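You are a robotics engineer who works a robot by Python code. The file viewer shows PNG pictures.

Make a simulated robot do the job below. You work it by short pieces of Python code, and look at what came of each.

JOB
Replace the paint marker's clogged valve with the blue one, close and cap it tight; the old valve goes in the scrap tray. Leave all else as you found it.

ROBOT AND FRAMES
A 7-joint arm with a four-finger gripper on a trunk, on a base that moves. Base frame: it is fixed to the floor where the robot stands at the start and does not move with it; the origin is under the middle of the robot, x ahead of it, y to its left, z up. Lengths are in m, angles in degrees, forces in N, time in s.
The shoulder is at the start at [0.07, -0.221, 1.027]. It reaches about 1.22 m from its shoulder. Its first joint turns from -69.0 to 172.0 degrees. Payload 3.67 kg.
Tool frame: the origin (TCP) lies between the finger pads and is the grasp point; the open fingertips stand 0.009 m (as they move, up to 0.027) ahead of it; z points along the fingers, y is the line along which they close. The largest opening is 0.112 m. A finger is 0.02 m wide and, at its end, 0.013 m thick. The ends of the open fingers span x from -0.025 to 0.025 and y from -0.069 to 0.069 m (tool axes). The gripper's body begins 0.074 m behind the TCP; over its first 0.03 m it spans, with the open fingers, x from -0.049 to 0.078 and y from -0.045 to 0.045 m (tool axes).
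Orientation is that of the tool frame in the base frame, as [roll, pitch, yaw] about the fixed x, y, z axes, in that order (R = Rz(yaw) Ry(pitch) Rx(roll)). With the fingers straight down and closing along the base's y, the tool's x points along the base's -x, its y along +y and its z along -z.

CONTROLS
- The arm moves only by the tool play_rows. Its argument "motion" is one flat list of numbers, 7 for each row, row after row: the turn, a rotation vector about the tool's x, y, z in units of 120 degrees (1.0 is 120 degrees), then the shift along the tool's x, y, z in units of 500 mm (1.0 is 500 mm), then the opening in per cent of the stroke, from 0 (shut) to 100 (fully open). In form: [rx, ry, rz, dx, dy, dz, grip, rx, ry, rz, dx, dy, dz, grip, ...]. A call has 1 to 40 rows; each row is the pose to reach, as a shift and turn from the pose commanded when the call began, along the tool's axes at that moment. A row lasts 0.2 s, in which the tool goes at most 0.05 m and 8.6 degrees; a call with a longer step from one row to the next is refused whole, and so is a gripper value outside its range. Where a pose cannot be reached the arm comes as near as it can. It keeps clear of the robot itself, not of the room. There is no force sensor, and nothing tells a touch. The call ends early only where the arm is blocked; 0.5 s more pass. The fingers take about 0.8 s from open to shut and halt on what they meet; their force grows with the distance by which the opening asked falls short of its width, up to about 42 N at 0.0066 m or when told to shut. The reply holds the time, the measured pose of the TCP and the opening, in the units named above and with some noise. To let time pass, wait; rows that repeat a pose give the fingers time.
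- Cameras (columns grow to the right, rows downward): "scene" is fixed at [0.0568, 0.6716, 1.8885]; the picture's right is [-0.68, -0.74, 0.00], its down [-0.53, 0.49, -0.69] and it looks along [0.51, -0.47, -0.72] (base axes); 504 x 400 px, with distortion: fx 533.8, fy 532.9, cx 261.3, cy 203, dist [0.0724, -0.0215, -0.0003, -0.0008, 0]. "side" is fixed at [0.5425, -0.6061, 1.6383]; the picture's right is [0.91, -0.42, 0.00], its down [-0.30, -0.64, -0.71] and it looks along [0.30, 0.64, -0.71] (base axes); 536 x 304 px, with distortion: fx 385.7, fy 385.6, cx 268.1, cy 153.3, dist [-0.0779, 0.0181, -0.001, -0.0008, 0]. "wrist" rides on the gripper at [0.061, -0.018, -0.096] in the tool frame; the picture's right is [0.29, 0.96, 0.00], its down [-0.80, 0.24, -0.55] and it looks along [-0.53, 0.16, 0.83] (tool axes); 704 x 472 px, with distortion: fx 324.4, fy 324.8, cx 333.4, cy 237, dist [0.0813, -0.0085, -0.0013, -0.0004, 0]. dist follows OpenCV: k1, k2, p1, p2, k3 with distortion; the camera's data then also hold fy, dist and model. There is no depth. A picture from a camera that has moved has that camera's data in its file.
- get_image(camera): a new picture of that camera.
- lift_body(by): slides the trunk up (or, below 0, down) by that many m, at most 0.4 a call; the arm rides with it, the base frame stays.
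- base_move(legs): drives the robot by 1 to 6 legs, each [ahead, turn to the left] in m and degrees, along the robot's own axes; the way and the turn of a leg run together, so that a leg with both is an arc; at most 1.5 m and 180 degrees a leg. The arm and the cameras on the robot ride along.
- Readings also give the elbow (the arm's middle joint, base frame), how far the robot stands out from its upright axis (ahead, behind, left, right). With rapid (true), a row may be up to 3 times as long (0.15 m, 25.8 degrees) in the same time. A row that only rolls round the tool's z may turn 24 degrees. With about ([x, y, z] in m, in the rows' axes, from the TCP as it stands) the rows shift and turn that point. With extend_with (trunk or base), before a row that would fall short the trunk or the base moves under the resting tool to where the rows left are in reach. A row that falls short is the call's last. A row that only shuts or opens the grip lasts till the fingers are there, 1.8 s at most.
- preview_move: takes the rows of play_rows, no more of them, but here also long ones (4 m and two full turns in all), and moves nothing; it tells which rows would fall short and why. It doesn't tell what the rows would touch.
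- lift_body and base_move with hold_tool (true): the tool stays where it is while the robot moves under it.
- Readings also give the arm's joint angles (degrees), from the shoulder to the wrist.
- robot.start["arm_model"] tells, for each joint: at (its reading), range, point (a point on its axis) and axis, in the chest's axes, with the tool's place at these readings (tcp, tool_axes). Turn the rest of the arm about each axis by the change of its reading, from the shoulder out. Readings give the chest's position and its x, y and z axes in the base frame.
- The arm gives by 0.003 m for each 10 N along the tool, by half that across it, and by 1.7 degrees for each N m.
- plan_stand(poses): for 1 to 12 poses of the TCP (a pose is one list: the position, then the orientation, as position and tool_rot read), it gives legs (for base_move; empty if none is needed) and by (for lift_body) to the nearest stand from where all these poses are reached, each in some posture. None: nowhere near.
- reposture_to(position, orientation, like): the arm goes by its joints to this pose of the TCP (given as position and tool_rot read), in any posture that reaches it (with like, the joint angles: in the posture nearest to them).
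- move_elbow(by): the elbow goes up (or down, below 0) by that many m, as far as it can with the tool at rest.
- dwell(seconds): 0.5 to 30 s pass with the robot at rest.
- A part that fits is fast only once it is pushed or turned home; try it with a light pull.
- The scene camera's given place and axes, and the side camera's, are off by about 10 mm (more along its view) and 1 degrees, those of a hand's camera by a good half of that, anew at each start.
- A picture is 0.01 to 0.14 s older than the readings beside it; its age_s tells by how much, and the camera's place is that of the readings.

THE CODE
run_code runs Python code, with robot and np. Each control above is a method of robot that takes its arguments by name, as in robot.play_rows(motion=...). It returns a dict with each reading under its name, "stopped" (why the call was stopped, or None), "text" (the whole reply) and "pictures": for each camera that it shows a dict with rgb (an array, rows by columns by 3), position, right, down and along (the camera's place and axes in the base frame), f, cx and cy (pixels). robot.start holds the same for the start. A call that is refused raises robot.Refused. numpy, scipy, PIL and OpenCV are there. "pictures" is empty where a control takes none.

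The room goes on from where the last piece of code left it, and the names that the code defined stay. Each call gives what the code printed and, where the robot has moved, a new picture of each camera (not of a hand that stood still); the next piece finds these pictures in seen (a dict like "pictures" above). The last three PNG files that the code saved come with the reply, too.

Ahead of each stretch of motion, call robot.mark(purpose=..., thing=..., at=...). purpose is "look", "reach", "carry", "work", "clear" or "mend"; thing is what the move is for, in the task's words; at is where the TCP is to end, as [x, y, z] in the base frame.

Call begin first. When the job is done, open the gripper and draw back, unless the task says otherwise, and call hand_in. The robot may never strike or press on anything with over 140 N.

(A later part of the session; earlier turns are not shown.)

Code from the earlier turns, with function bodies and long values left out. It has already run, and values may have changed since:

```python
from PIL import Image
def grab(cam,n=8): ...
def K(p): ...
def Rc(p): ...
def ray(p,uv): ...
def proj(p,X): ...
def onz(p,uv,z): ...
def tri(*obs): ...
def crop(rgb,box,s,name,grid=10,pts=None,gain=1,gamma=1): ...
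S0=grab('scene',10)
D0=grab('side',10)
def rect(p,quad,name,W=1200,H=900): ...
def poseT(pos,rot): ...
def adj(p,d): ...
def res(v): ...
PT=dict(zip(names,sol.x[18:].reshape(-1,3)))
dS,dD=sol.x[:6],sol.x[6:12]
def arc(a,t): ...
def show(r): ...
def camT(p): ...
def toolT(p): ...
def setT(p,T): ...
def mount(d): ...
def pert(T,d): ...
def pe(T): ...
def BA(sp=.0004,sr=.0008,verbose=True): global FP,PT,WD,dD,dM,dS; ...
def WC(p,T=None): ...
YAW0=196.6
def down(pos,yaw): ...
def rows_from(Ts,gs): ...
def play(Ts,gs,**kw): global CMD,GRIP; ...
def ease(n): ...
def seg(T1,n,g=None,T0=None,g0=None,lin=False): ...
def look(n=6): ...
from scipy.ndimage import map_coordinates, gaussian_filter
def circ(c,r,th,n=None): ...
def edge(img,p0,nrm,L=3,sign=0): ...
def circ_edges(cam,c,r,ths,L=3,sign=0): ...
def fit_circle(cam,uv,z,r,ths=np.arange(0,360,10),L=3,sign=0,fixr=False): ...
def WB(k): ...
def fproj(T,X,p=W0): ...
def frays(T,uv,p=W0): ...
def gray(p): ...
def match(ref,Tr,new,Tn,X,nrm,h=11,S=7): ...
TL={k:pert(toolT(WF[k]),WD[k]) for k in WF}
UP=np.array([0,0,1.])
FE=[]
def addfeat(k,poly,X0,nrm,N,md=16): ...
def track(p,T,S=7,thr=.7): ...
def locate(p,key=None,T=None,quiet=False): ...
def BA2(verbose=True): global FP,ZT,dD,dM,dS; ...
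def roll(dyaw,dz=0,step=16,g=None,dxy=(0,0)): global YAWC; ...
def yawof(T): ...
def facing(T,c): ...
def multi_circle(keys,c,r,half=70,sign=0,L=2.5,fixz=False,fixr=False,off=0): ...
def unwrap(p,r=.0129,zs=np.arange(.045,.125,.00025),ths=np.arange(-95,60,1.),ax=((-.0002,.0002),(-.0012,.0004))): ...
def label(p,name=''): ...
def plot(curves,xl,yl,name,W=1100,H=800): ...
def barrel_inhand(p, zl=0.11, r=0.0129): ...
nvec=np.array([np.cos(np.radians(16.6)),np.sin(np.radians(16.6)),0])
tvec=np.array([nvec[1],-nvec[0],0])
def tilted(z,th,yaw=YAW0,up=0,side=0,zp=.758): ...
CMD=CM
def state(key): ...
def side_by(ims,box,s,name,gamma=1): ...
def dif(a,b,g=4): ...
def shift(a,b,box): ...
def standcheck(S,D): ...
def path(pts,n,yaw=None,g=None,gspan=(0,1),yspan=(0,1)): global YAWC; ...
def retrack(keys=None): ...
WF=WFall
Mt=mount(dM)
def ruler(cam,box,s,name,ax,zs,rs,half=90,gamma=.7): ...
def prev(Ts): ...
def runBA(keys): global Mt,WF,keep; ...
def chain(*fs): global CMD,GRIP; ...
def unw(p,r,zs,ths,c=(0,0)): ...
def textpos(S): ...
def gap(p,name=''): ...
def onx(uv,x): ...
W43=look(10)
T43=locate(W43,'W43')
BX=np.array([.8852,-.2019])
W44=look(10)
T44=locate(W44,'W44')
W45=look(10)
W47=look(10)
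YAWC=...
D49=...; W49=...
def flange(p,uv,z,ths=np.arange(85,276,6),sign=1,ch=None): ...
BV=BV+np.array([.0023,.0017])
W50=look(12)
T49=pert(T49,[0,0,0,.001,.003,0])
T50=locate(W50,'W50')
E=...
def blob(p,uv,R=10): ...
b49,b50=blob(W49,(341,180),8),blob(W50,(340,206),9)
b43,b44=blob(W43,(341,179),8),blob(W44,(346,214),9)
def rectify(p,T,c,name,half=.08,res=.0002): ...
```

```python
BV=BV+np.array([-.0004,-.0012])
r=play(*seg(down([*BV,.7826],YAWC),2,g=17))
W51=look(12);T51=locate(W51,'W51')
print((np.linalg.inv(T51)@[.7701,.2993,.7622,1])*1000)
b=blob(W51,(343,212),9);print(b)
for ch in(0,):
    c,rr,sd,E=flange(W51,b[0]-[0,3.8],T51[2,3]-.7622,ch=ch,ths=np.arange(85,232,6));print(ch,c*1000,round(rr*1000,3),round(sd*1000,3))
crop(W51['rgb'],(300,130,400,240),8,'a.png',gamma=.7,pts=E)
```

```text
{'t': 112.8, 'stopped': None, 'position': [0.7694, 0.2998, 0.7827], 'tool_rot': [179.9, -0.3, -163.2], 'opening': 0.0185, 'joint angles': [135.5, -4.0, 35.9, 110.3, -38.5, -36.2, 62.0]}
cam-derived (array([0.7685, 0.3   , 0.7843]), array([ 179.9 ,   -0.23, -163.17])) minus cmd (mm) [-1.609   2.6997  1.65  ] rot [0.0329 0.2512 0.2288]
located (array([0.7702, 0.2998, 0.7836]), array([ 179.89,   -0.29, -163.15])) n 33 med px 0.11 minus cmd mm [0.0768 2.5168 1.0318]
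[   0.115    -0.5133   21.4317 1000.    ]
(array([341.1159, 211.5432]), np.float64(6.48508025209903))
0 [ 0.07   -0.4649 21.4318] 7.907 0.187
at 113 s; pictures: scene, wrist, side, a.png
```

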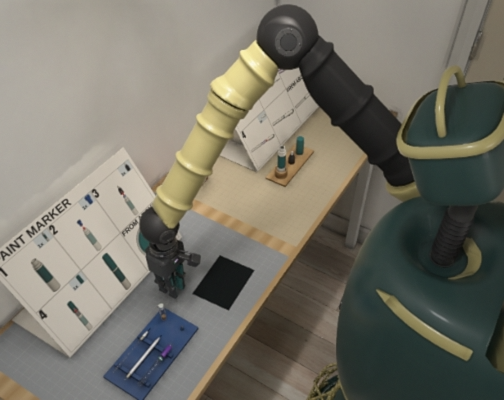

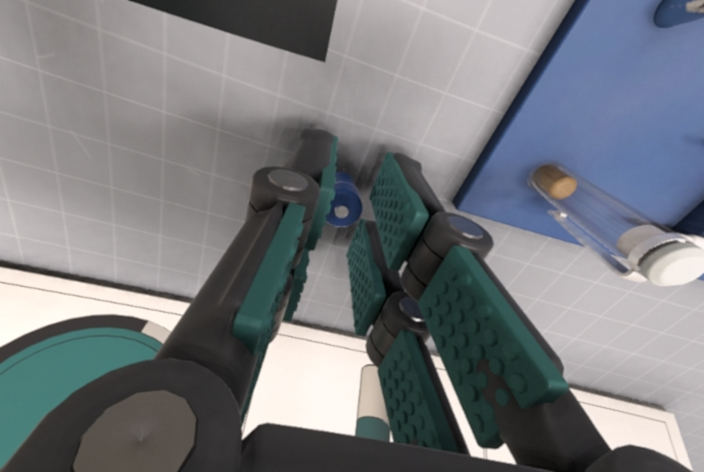

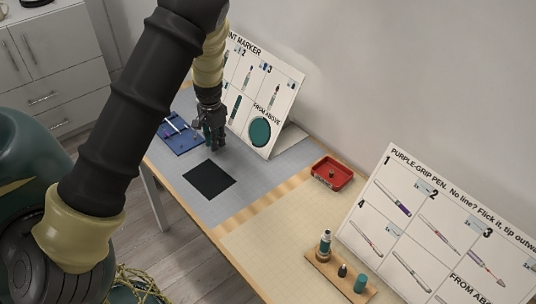

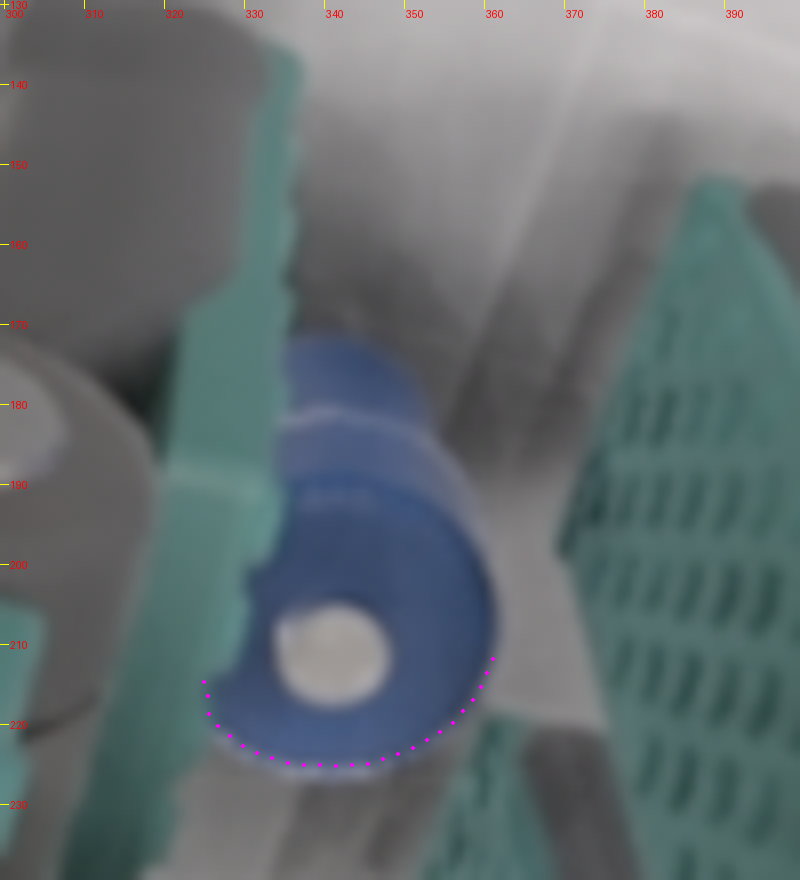

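```python
r=play([CMD.copy()],[0])
W52=look(12);T52=locate(W52,'W52')
side_by([W47['rgb'],W52['rgb']],(325,160,380,235),12,'a.png',gamma=.6)
```

```text
{'t': 113.4, 'stopped': None, 'position': [0.7696, 0.2997, 0.7826], 'tool_rot': [179.9, -0.3, -163.2], 'opening': 0.0126, 'joint angles': [135.4, -4.0, 35.9, 110.3, -38.5, -36.2, 62.0]}
cam-derived (array([0.7687, 0.2999, 0.7841]), array([ 179.9 ,   -0.24, -163.18])) minus cmd (mm) [-1.4174  2.589   1.5415] rot [0.0299 0.2584 0.2226]
located (array([0.7704, 0.2998, 0.7835]), array([ 179.9 ,   -0.3 , -163.16])) n 32 med px 0.09 minus cmd mm [0.3077 2.5125 0.8927]
at 113 s; pictures: scene, wrist, side, a.png
```

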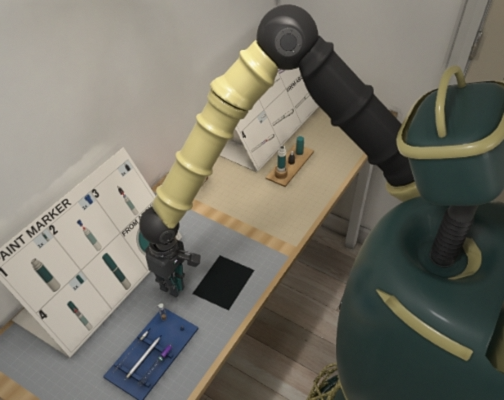

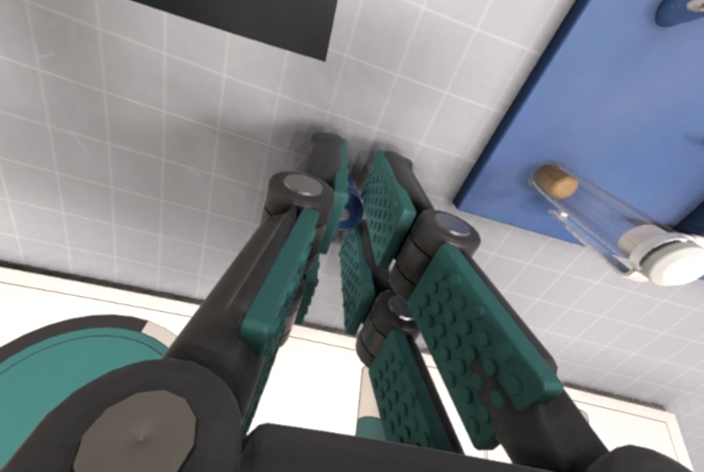

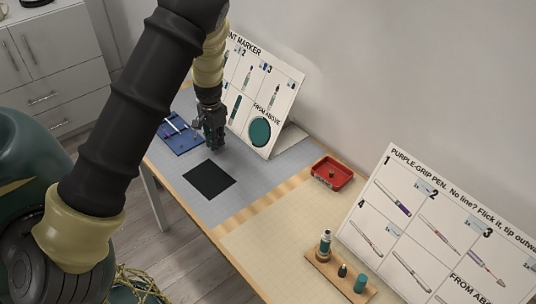

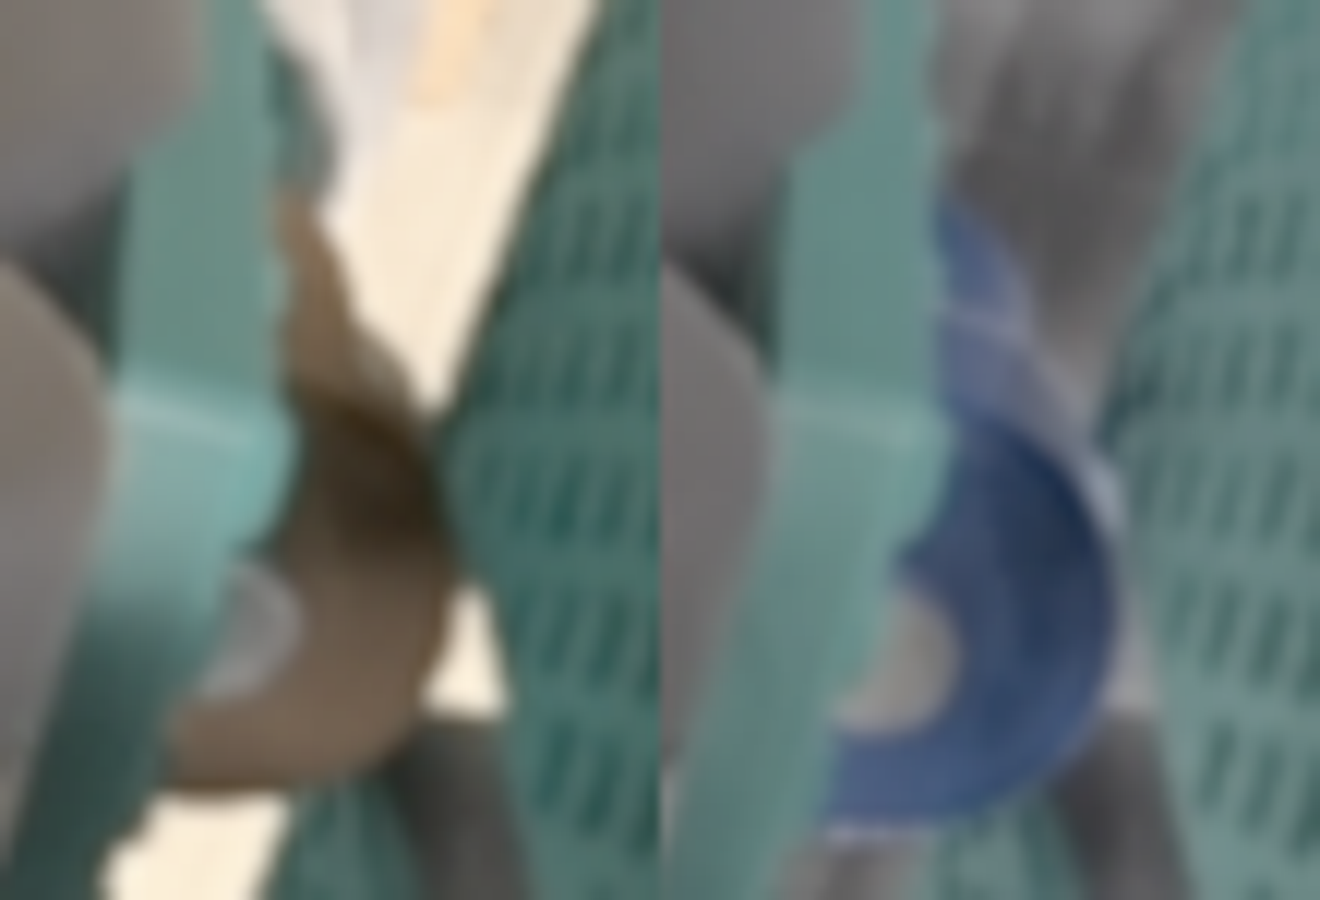

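```python
HV=np.array([.8838,-.2030])
Ts,gs=path([[*BV,.84],[.79,.19,.91],[.87,-.13,.945],[*HV,.935],[*HV,.913]],20)
t=robot.preview_move(motion=rows_from(Ts,gs))['text'];print(t)
if 'every row' in t:
    robot.mark(purpose="carry",thing="blue valve into the marker's neck",at=[*HV,.887])
    r=play(Ts,gs)
    W53=look(15);T53=locate(W53,'W53')
    side_by([W47['rgb'],W53['rgb']],(315,120,380,235),10,'a.png',gamma=.7)
```

```text
max step 0.0392 max turn 0.0
every row is in reach
{'t': 117.9, 'stopped': None, 'position': [0.8852, -0.2026, 0.9131], 'tool_rot': [179.8, -0.2, -163.1], 'opening': 0.0126, 'joint angles': [164.8, 44.9, 3.6, 120.7, -55.3, -57.7, 27.8]}
cam-derived (array([ 0.8862, -0.2036,  0.9139]), array([ 179.82,   -0.21, -163.08])) minus cmd (mm) [ 2.4252 -0.5793  0.8954] rot [0.1135 0.256  0.322 ]
located (array([ 0.8864, -0.2027,  0.9132]), array([ 179.88,   -0.28, -163.15])) n 90 med px 0.08 minus cmd mm [2.6303 0.3298 0.2398]
at 118 s; pictures: scene, wrist, side, a.png
```

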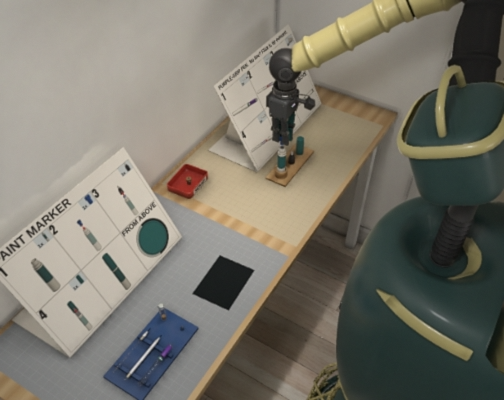

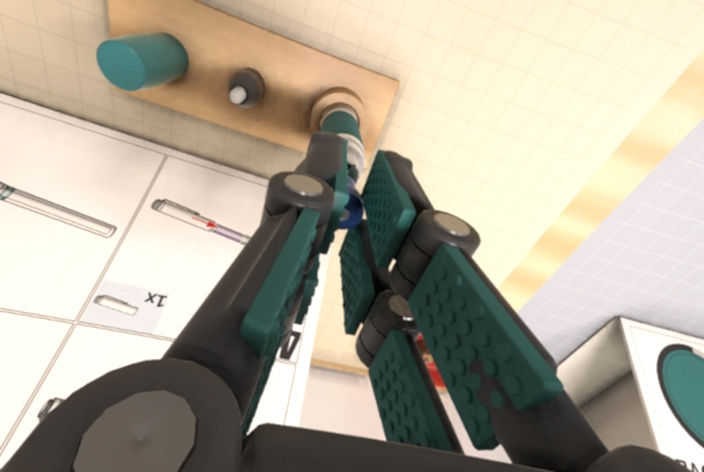

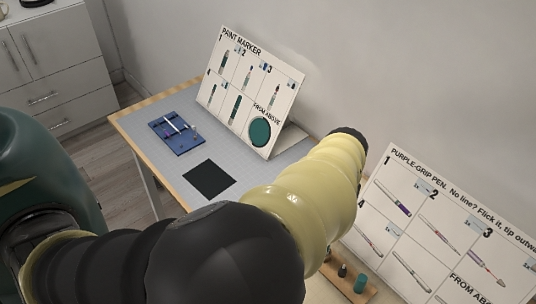

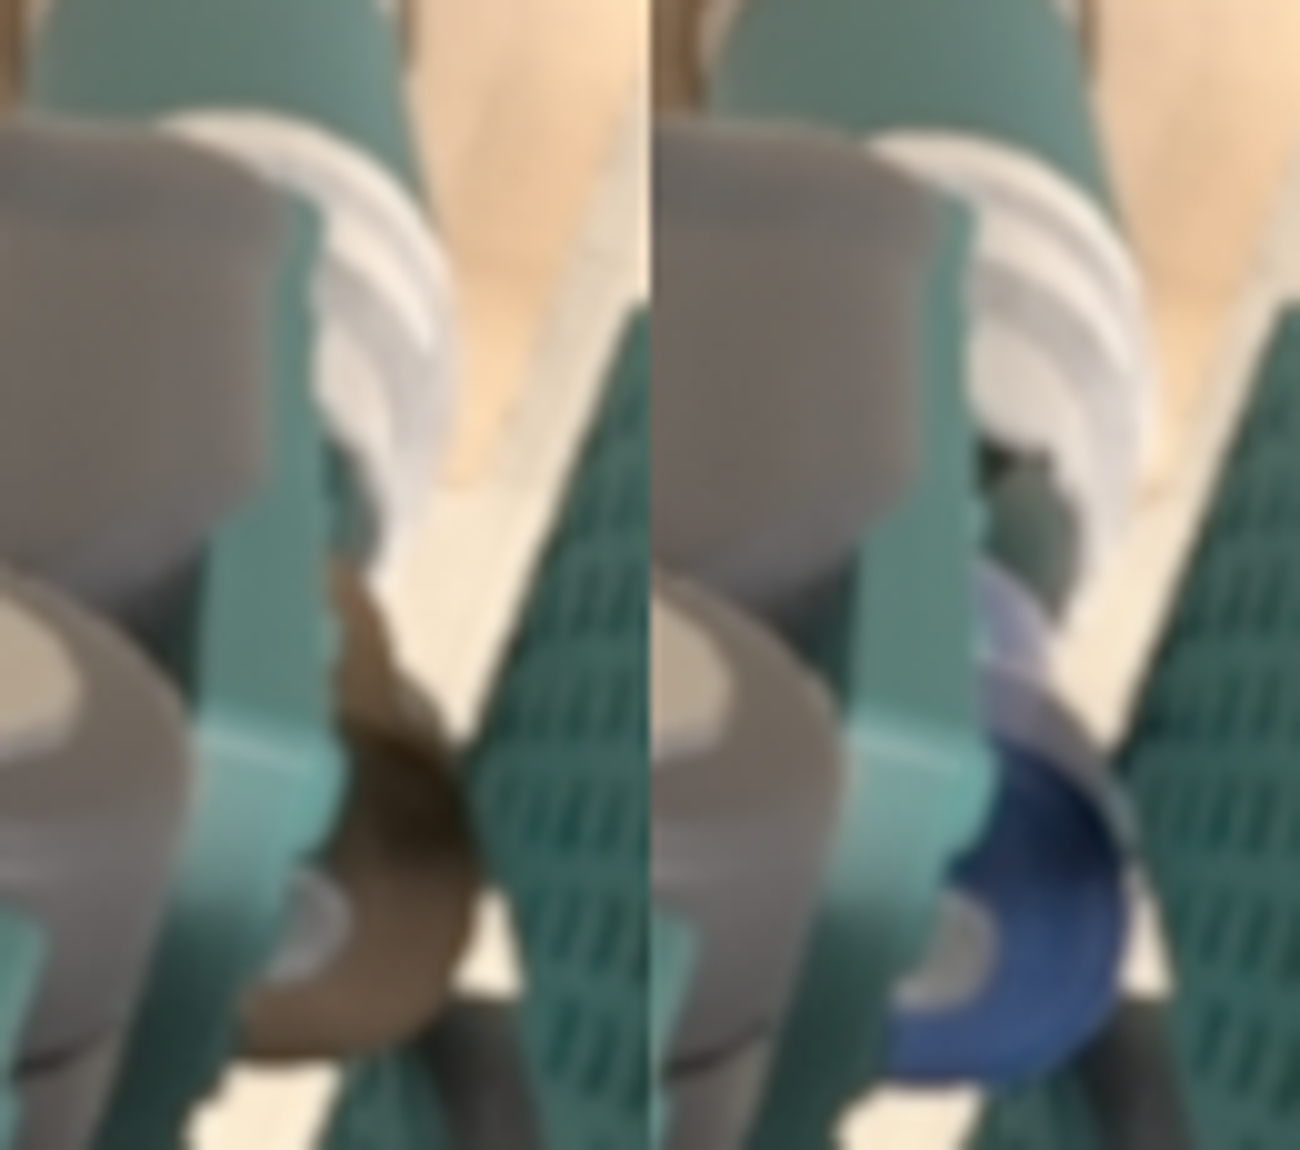

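```python
def draw(p,T,box,s,name,circles,gamma=.7):
    th=np.radians(np.arange(0,360,10));crop(p['rgb'],box,s,name,gamma=gamma,pts=np.vstack([fproj(T,circ(c,r,th)) for c,r in circles]))
c,rr,sd,E=flange(W50,(340.3,202.8),.0213,ch=0,ths=np.arange(85,262,6));print(c*1000,rr)
draw(W50,Mt,(315,155,370,230),12,'a.png',[(c,.008),(c+[0,0,.008],.008),(c+[0,0,.0235],.0052)])
c3,rr,sd,E=flange(W53,(343,211),.0189,ch=0,ths=np.arange(150,215,4));print(c3*1000,rr)
cb,_,_,_=multi_circle(['W53'],[*BX,.835],.0126,half=35,sign=-1,fixz=True,fixr=True,off=-25);print('label top',cb)
cl,_,_,_=multi_circle(['W53'],[*BX,.7847],.0123,half=60,sign=1,fixz=True,fixr=True);print('label bottom',cl)
for k in('W43','W44','W47'): print(k,multi_circle([k],[*BX,.835],.0126,half=35,sign=-1,fixz=True,fixr=True,off=-25)[0],multi_circle([k],[*BX,.7847],.0123,half=60,sign=1,fixz=True,fixr=True)[0])
nk=(np.linalg.inv(T53)@[*cb[:2],.860,1])[:3];print('neck in tool',nk*1000)
c0=np.array([0,0,.0189])
draw(W53,Mt,(320,140,375,235),11,'b.png',[(c0,.008),(c0+[0,0,.008],.008),(c0+[0,0,.0235],.0052),(nk,.008),(nk,.0065)])
c0=np.array([0,0,.0213])
draw(W47,Mt,(320,140,375,235),11,'c.png',[(c0,.008),(c0+[0,0,.008],.008),(c0+[0,0,.0235],.0052)])
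```

```text
[ 2.097  -1.6583 21.3   ] 0.007798439431347575
[-3.8675 -1.4408 18.9   ] 0.004790970046501451
label top [ 0.8854 -0.2023  0.835 ]
label bottom [ 0.8855 -0.2022  0.7847]
W43 [ 0.8853 -0.202   0.835 ] [ 0.8854 -0.202   0.7847]
W44 [ 0.8853 -0.2021  0.835 ] [ 0.8854 -0.2021  0.7847]
W47 [ 0.8853 -0.2024  0.835 ] [ 0.8855 -0.2022  0.7847]
neck in tool [ 0.643   0.5869 53.245 ]
at 118 s; pictures: a.png, b.png, c.png
```

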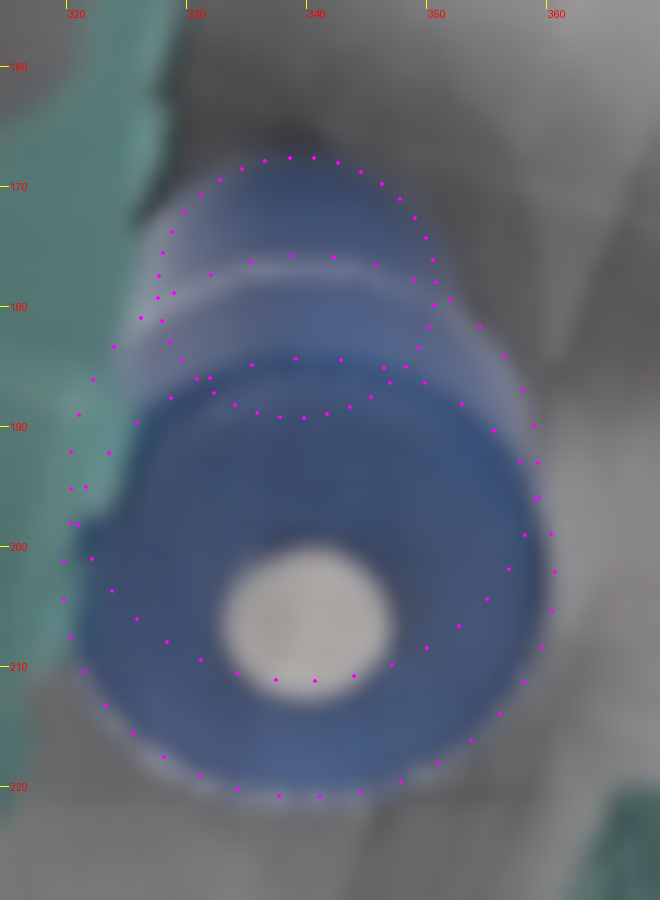

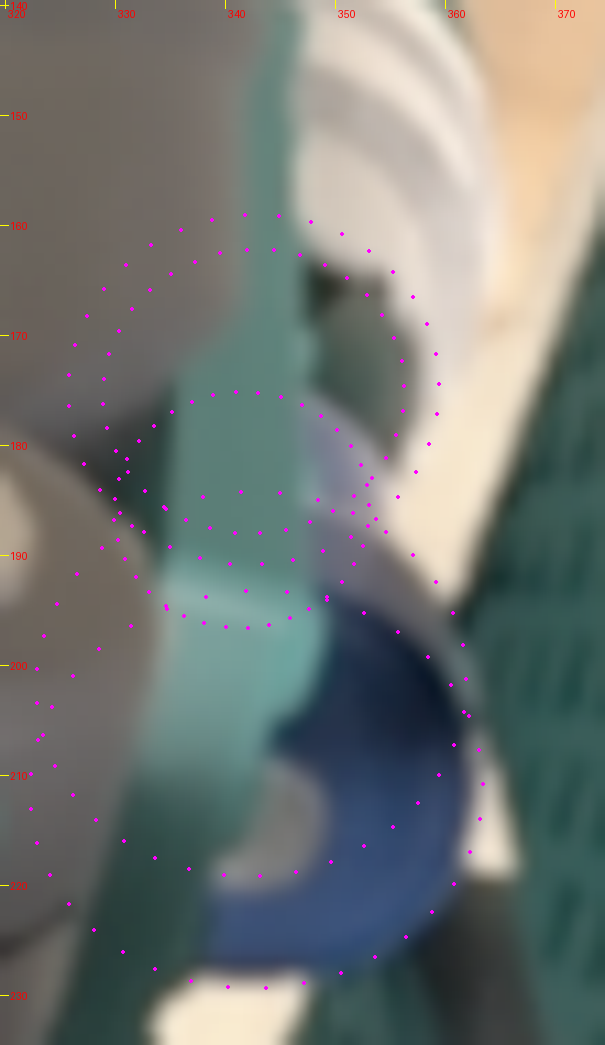

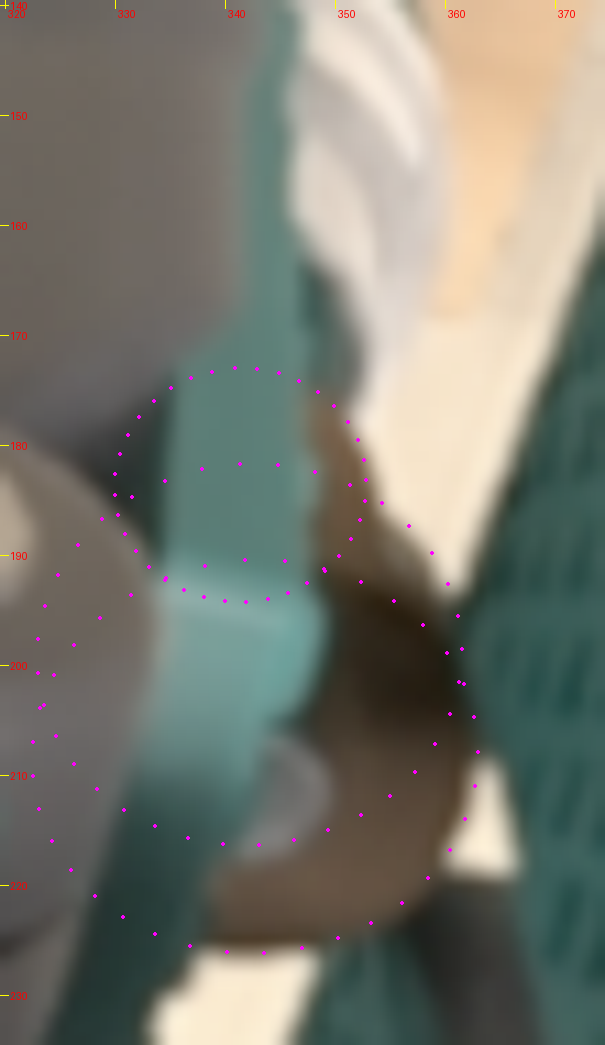

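```python
BX=np.array([.8854,-.2022])
HV=HV+np.array([-.0006,.0004])
r=play(*seg(down([*HV,.9042],YAWC),3))
W54=look(10);T54=locate(W54,'W54')
nk=(np.linalg.inv(T54)@[*BX,.860,1])[:3];print('neck in tool',nk*1000)
c0=np.array([0,0,.0192])
draw(W54,Mt,(320,140,375,235),11,'b.png',[(c0+[0,0,.0235],.0055),(nk,.0068)])
```

```text
{'t': 118.8, 'stopped': None, 'position': [0.8842, -0.1997, 0.9039], 'tool_rot': [179.8, -0.2, -163.1], 'opening': 0.0126, 'joint angles': [164.1, 44.6, 3.5, 121.1, -55.7, -56.7, 28.3]}
cam-derived (array([ 0.8854, -0.2016,  0.9052]), array([ 179.93,   -0.15, -163.12])) minus cmd (mm) [2.2089 1.0295 1.0258] rot [0.0218 0.1617 0.2807]
located (array([ 0.8855, -0.2004,  0.9054]), array([ 179.87,   -0.26, -163.15])) n 87 med px 0.09 minus cmd mm [2.3204 2.1708 1.2467]
neck in tool [ 0.4202 -1.7601 45.4453]
at 119 s; pictures: scene, wrist, side, b.png
```

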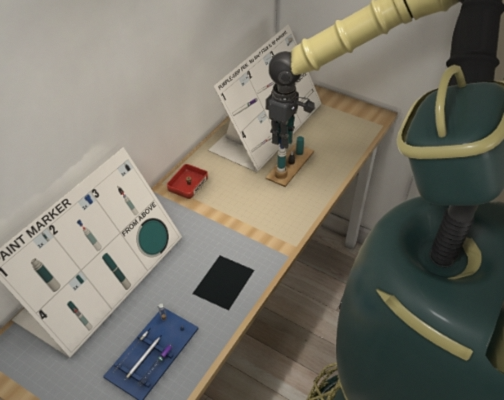

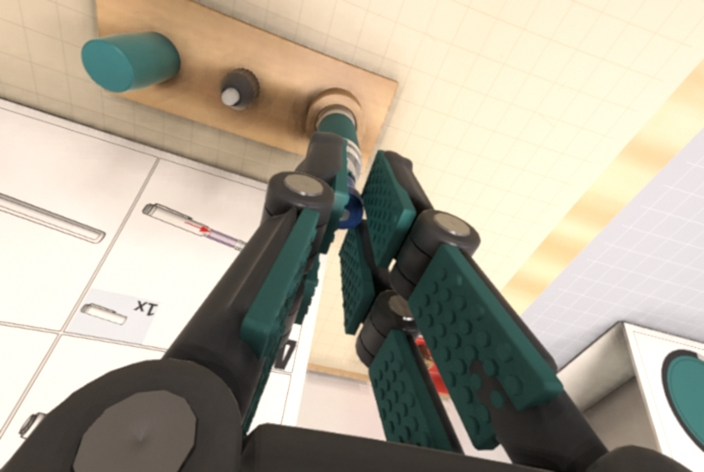

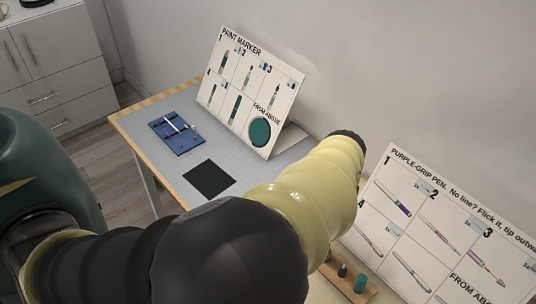

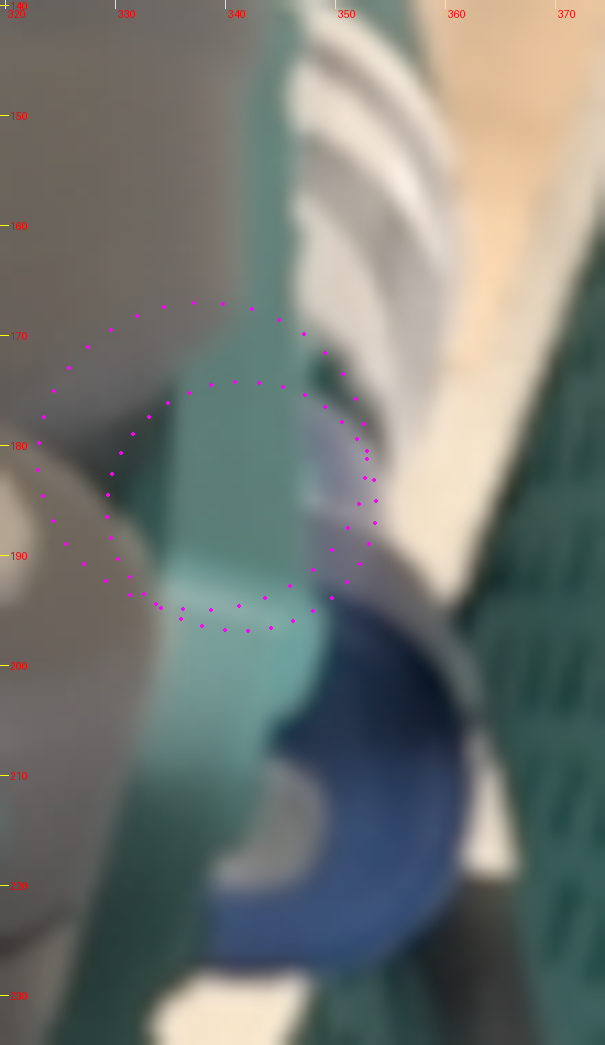

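```python
HV=HV+np.array([0,-.0014])
r=play(*seg(down([*HV,.9028],YAWC),2))
W55=look(10);T55=locate(W55,'W55')
nk=(np.linalg.inv(T55)@[*BX,.860,1])[:3];print('neck in tool',nk*1000)
draw(W55,Mt,(320,140,375,235),11,'b.png',[(c0+[0,0,.0235],.0055),(nk,.0068)])
```

```text
{'t': 119.3, 'stopped': None, 'position': [0.8834, -0.2022, 0.9021], 'tool_rot': [179.7, -0.1, -163.1], 'opening': 0.0126, 'joint angles': [164.2, 44.8, 3.2, 121.2, -55.9, -56.5, 28.2]}
cam-derived (array([ 0.8838, -0.203 ,  0.9029]), array([ 179.86,   -0.27, -163.17])) minus cmd (mm) [0.6092 1.0387 0.1195] rot [0.0545 0.2987 0.232 ]
located (array([ 0.8848, -0.2024,  0.9036]), array([ 179.84,   -0.27, -163.15])) n 96 med px 0.1 minus cmd mm [1.5511 1.6165 0.7753]
neck in tool [-0.88   -0.1372 43.5714]
at 119 s; pictures: scene, wrist, side, b.png
```

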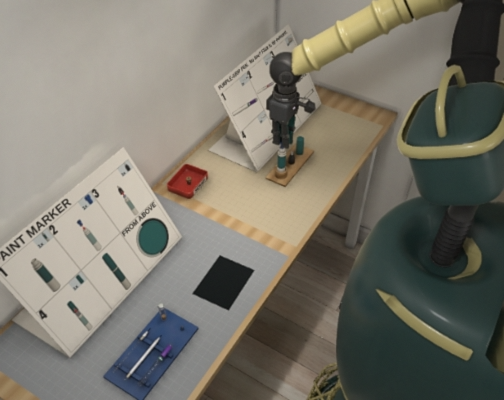

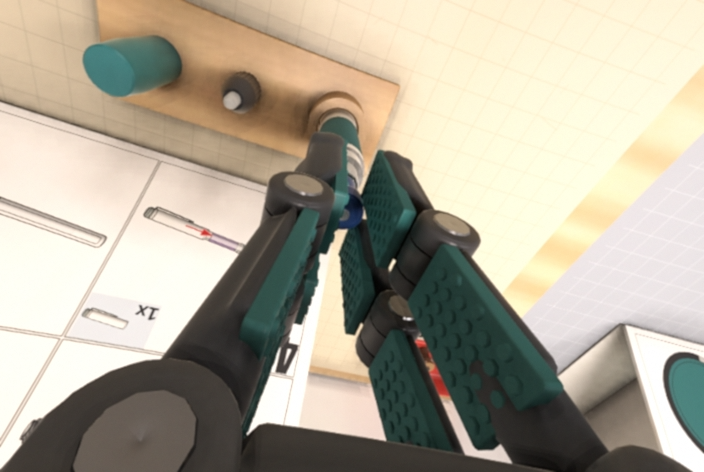

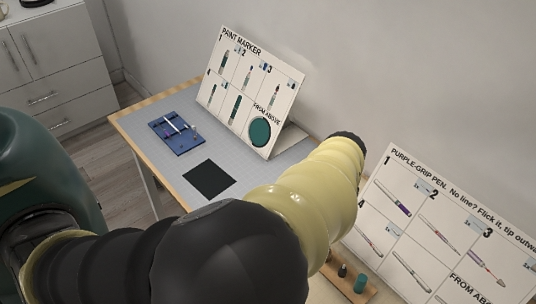

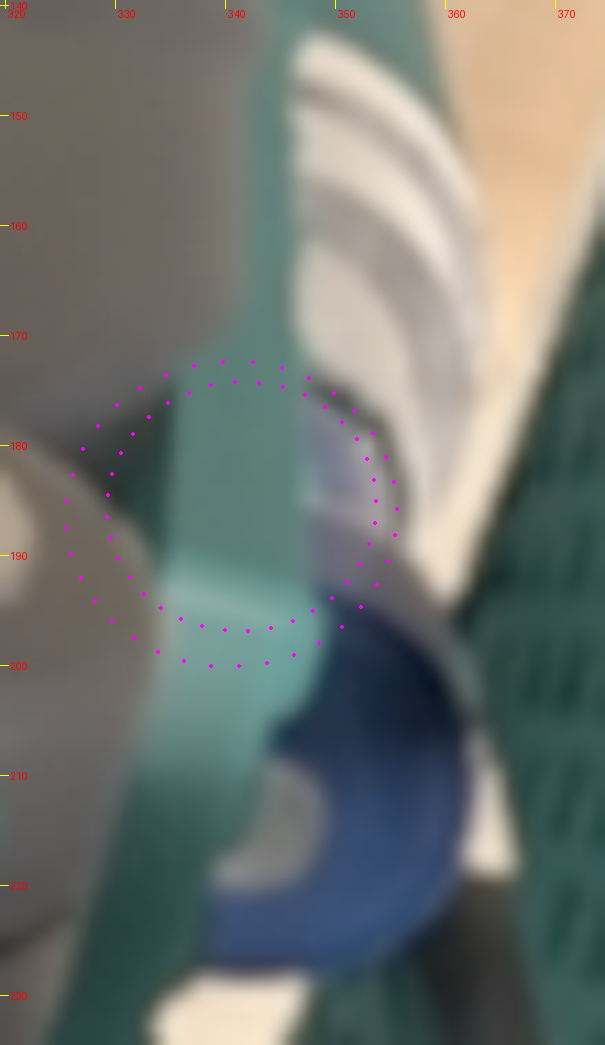

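```python
HV=HV+nvec[:2]*.0005
r=play(*seg(down([*HV,.8975],YAWC),4))
W56=look(10);T56=locate(W56,'W56')
nk=(np.linalg.inv(T56)@[*BX,.860,1])[:3];print('neck in tool',nk*1000)
draw(W56,Mt,(320,140,375,235),11,'b.png',[(nk,.0068)])
```

```text
{'t': 120.5, 'stopped': None, 'position': [0.8849, -0.2004, 0.8966], 'tool_rot': [179.8, -0.2, -163.1], 'opening': 0.0126, 'joint angles': [163.5, 44.9, 3.4, 121.3, -56.5, -56.1, 28.7]}
cam-derived (array([ 0.8844, -0.2015,  0.898 ]), array([ 179.92,   -0.26, -163.12])) minus cmd (mm) [0.7413 2.3515 0.5094] rot [0.0014 0.2744 0.2802]
located (array([ 0.885 , -0.2011,  0.8973]), array([ 179.86,   -0.29, -163.18])) n 91 med px 0.11 minus cmd mm [ 1.3214  2.7888 -0.1512]
neck in tool [-0.2442 -1.2891 37.3451]
at 120 s; pictures: scene, wrist, side, b.png
```

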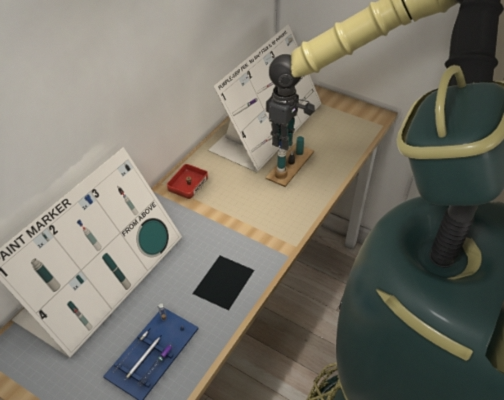

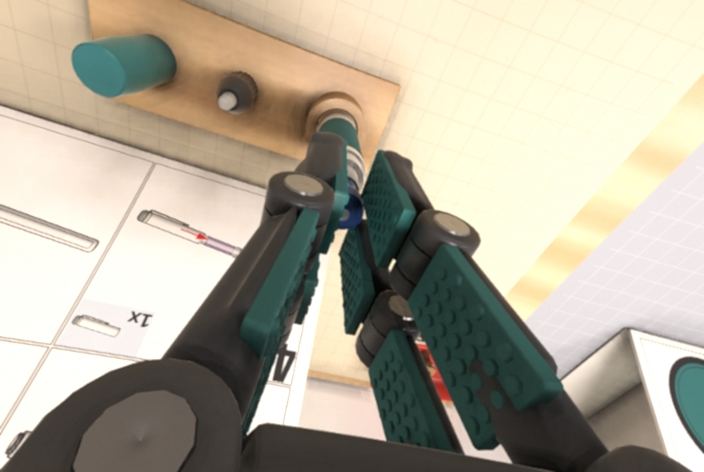

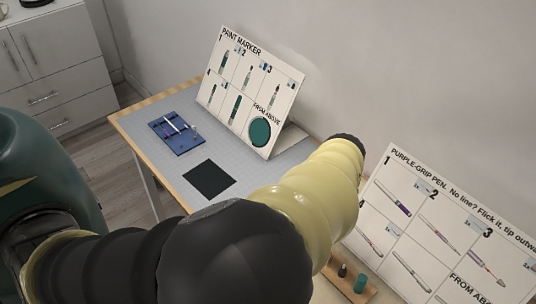

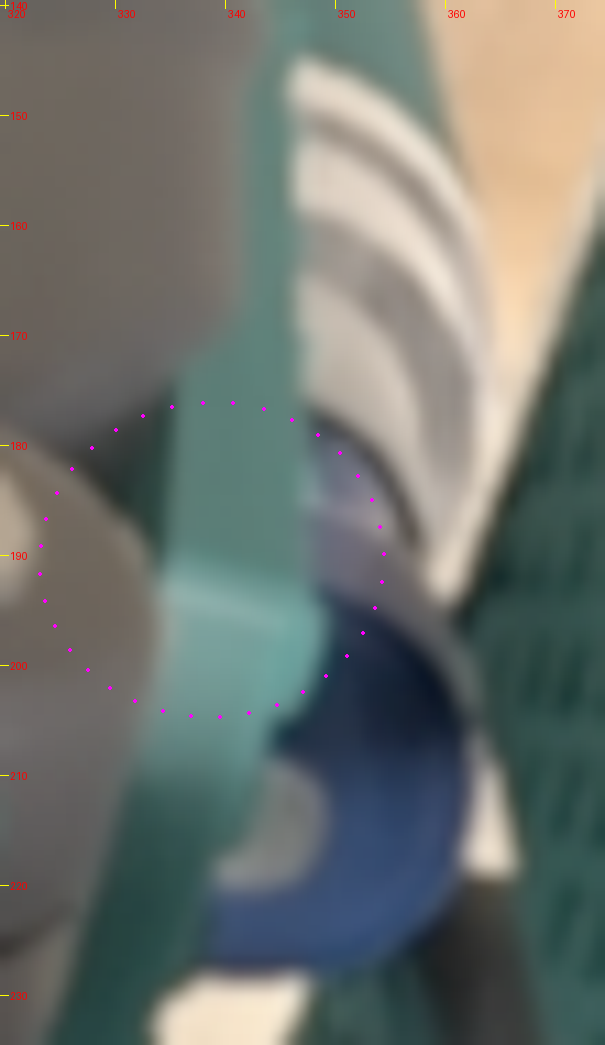

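```python
HV=HV+np.array([0,-.0007])
robot.mark(purpose="work",thing="blue valve, pressed home",at=[*HV,.887])
r=play(*seg(down([*HV,.8848],YAWC),6))
W57=look(10);T57=locate(W57,'W57')
side_by([W45['rgb'],W57['rgb']],(315,110,385,240),8,'a.png',gamma=.7)
```

```text
{'t': 122.0, 'stopped': None, 'position': [0.8836, -0.2024, 0.8865], 'tool_rot': [179.7, -0.1, -163.1], 'opening': 0.0126, 'joint angles': [162.7, 44.8, 3.0, 121.5, -57.2, -54.8, 28.9]}
cam-derived (array([ 0.8837, -0.2029,  0.8879]), array([ 179.83,   -0.23, -163.19])) minus cmd (mm) [-0.0094  1.6455  3.071 ] rot [0.0943 0.2694 0.2136]
located (array([ 0.8853, -0.2027,  0.8868]), array([ 179.81,   -0.14, -163.16])) n 83 med px 0.09 minus cmd mm [1.6042 1.8925 1.983 ]
at 122 s; pictures: scene, wrist, side, a.png
```

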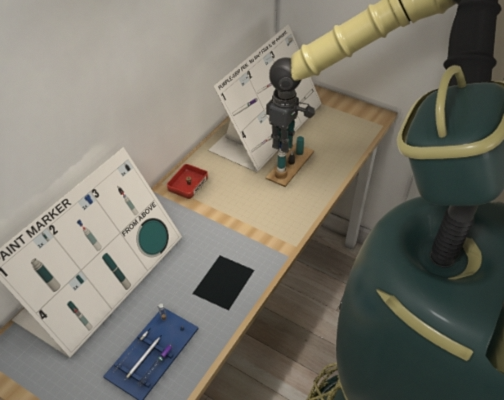

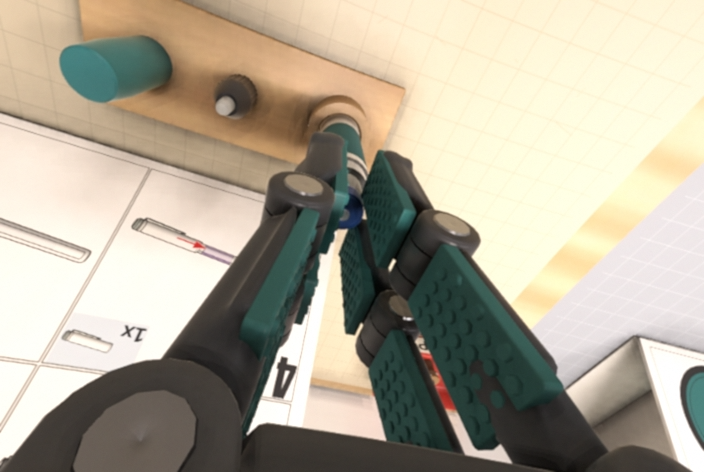

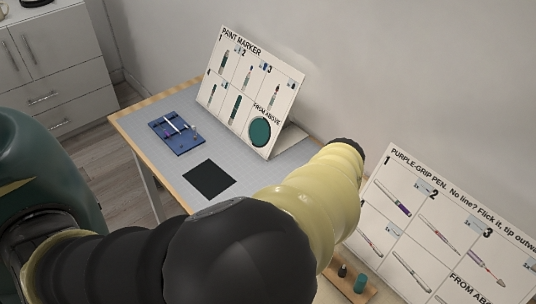

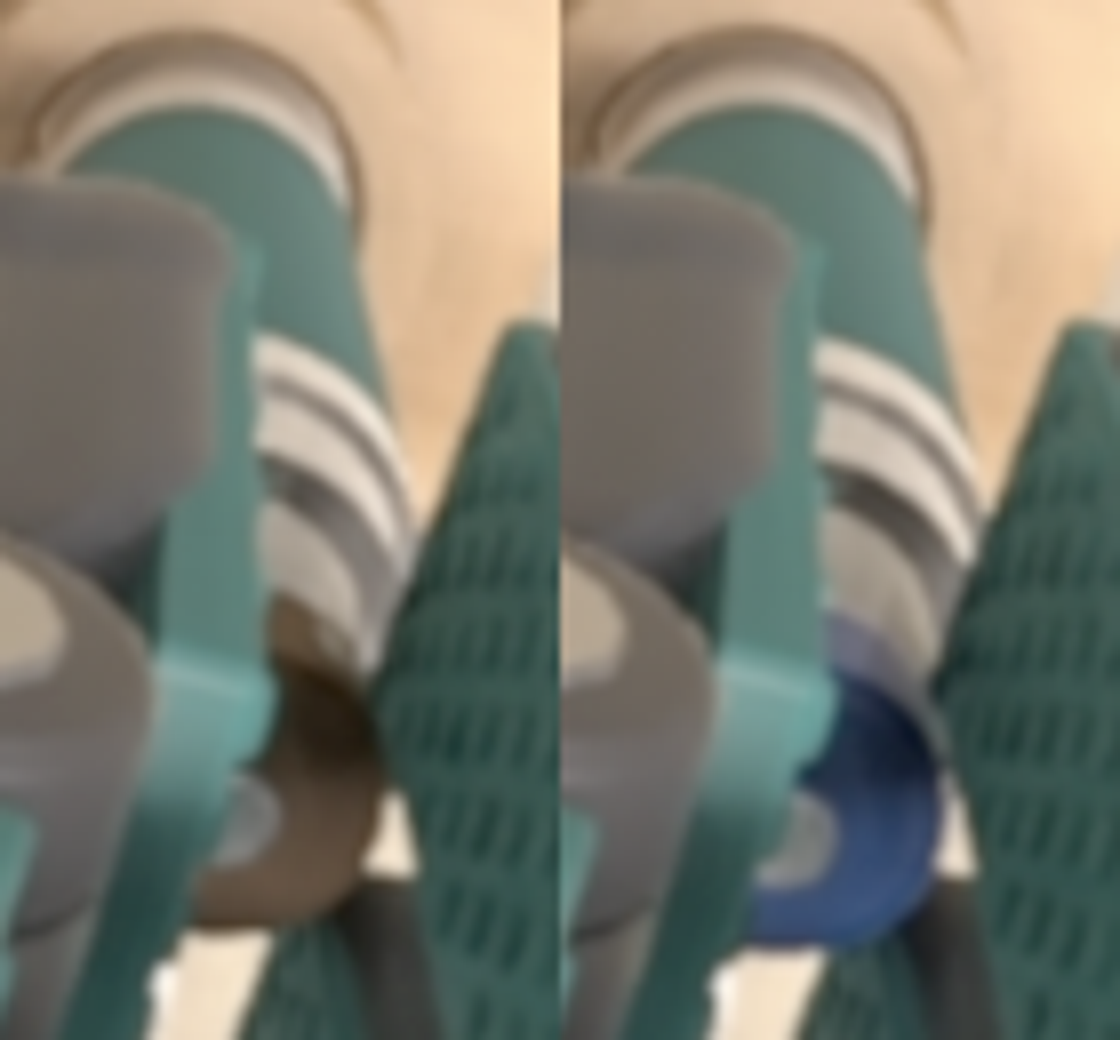

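```python
robot.mark(purpose="clear",thing="blue valve in the neck",at=[*HV,.91])
r=play(*chain(lambda:([down([*HV,.8862],YAWC)],[11]),lambda:([CMD.copy()],[25]),lambda:seg(down([*HV,.910],YAWC),3)))
W58=look(10);T58=locate(W58,'W58')
cb=multi_circle(['W58'],[*BX,.835],.0126,half=45,sign=-1,fixz=True,fixr=True)[0];print('label top',cb, 'old',multi_circle(['W43'],[*BX,.835],.0126,half=45,sign=-1,fixz=True,fixr=True)[0])
cam=WC(W58,T58);cam['rgb']=np.repeat(W58['rgb'][...,:1],3,2)
c,rr,uv,sd,E=fit_circle(cam,proj(cam,[*cb[:2],.868])[0],.868,.008,ths=np.arange(-70,130,8),sign=1);print('flange',c,rr,sd)
ruler(WC(W58,T58),(300,100,390,230),8,'a.png',cb[:2],[.8342,.848,.860,.868],[.0124,.0106,.008,.008],half=180)
for k in('W43','W47','W53','W58'):
    print(k,multi_circle([k],[*PT['peg1'][:2],.7461+.035],.0055,half=60,sign=-1,fixz=True,fixr=False)[:3])
ruler(WC(W58,T58),(205,55,275,125),12,'b.png',[.9027,-.2664],[.7461,.7665,.7815,.7925],[.0105,.0105,.0055,.002],half=180)
```

```text
{'t': 123.4, 'stopped': None, 'position': [0.8834, -0.2027, 0.9097], 'tool_rot': [179.8, -0.1, -163.2], 'opening': 0.0282, 'joint angles': [164.8, 44.8, 3.3, 121.1, -55.6, -57.1, 28.0]}
cam-derived (array([ 0.8839, -0.203 ,  0.9102]), array([ 179.82,   -0.24, -163.03])) minus cmd (mm) [0.264  1.5127 0.1634] rot [0.1065 0.2862 0.3728]
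located (array([ 0.8849, -0.203 ,  0.91  ]), array([ 179.84,   -0.12, -163.14])) n 91 med px 0.09 minus cmd mm [1.2325 1.5215 0.0371]
label top [ 0.8854 -0.2023  0.835 ] old [ 0.8853 -0.2019  0.835 ]
flange [ 0.8855 -0.2027  0.868 ] 0.00797793299179914 0.00021713596889364828
W43 (array([ 0.9026, -0.2666,  0.7811]), np.float64(0.003925356618597302), np.float64(2.067386727703794e-05))
W47 (array([ 0.9024, -0.2665,  0.7811]), np.float64(0.003818454807700247), np.float64(2.0410684601195733e-05))
W53 (array([ 0.9025, -0.2665,  0.7811]), np.float64(0.003940487978874254), np.float64(3.7928249531928296e-05))
W58 (array([ 0.9026, -0.2666,  0.7811]), np.float64(0.003987394469938015), np.float64(2.9657860391796536e-05))
at 123 s; pictures: scene, wrist, side, a.png, b.png
```

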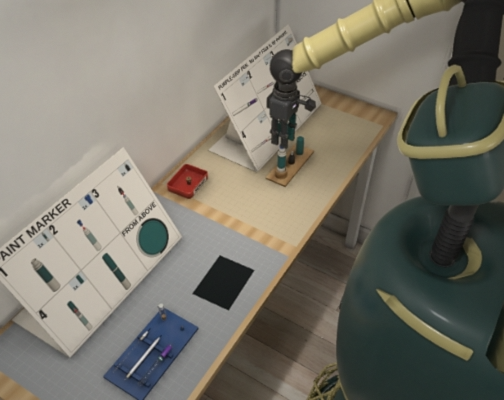

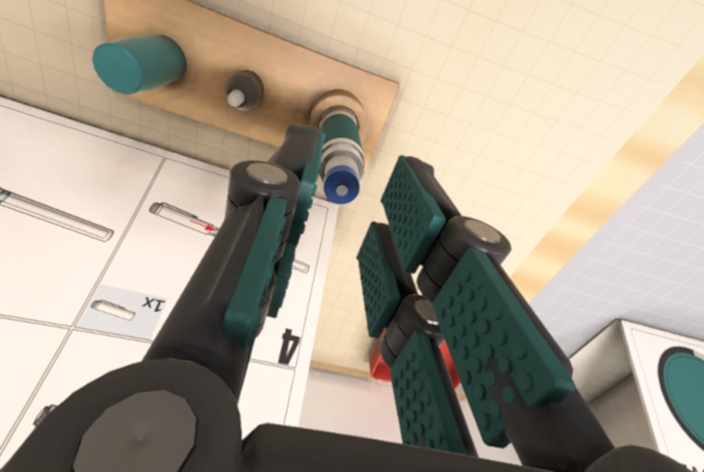

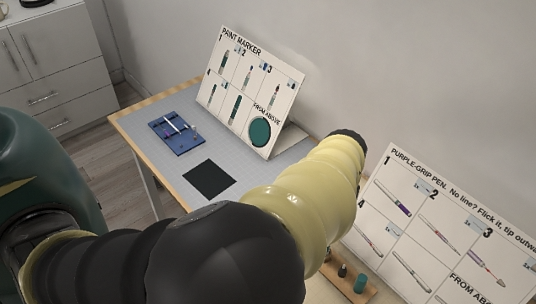

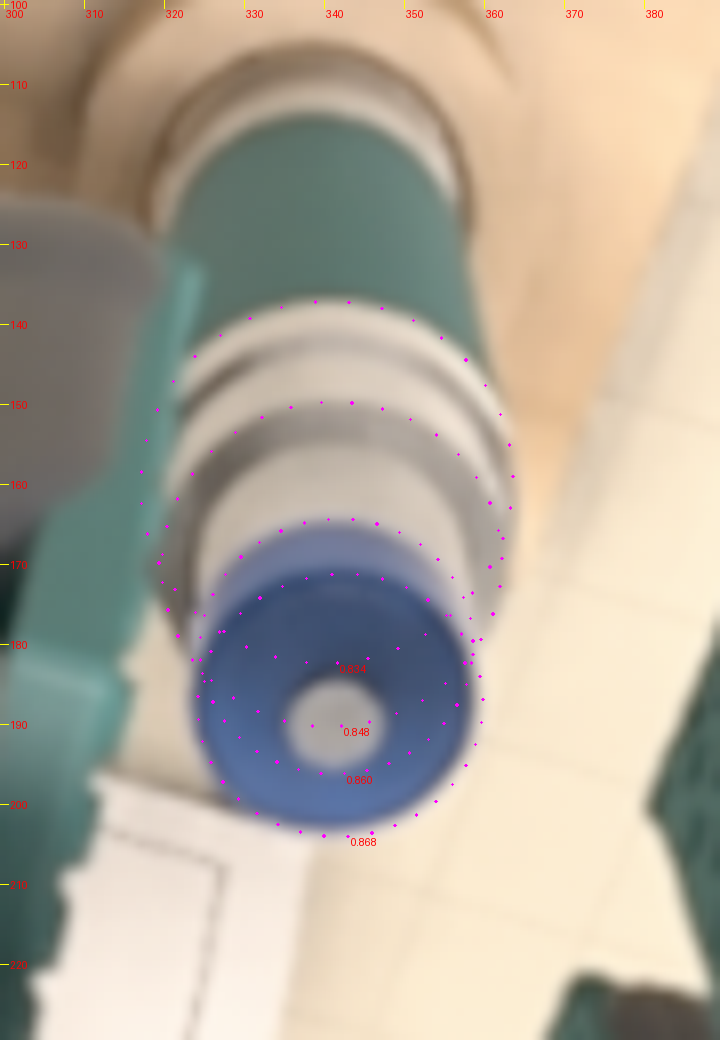

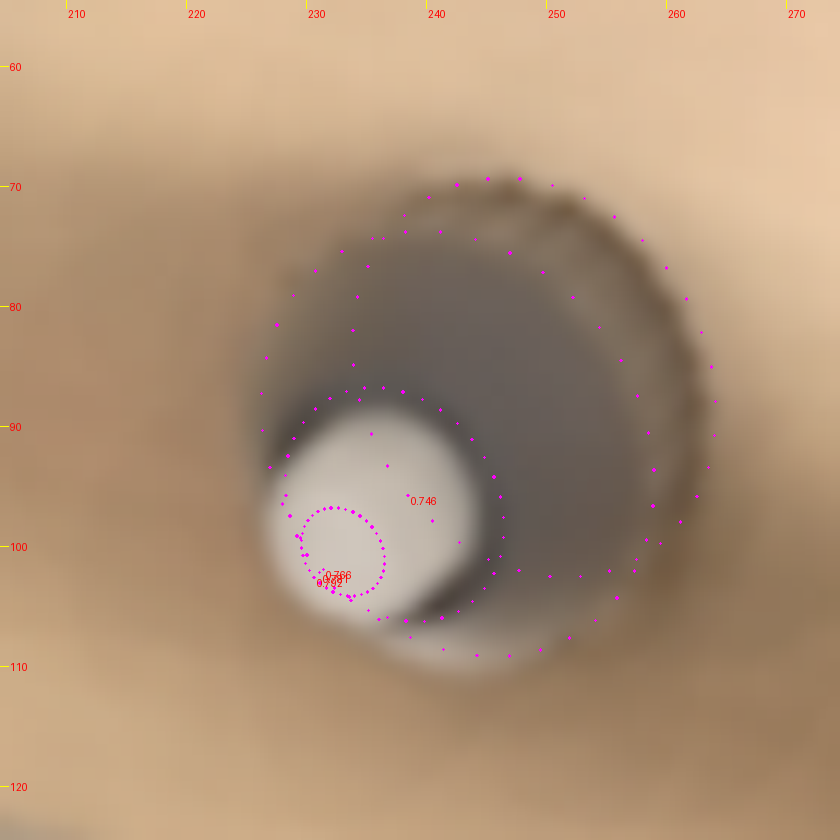

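```python
PG1=np.array([.9023,-.2675])
robot.mark(purpose="reach",thing="paint marker's nib head on its peg",at=[*PG1,.777])
r=play(*path([[*PG1,.916],[*PG1,.88],[*PG1,.7768]],11))
W59=look(10);T59=locate(W59,'W59');print('head in tool',(np.linalg.inv(T59)@[.9027,-.2665,.7565,1])[:3]*1000)
ruler(WC(W59,T59),(300,140,400,290),7,'a.png',[.9027,-.2665],[.7465,.7667,.7817],[.0105,.0105,.0055],half=180)
```

```text
max step 0.0232 max turn 0.0
{'t': 126.1, 'stopped': None, 'position': [0.904, -0.2662, 0.7771], 'tool_rot': [179.8, -0.2, -163.2], 'opening': 0.0282, 'joint angles': [154.9, 50.3, -2.3, 118.5, -66.4, -47.8, 27.3]}
cam-derived (array([ 0.9057, -0.2659,  0.7788]), array([ 179.81,   -0.22, -163.12])) minus cmd (mm) [3.4435 1.5888 1.9936] rot [0.1198 0.262  0.276 ]
located (array([ 0.9049, -0.2661,  0.7778]), array([ 179.8 ,   -0.17, -163.17])) n 34 med px 0.11 minus cmd mm [2.5801 1.3984 0.989 ]
head in tool [ 2.1372  0.1757 21.2964]
at 126 s; pictures: scene, wrist, side, a.png
```

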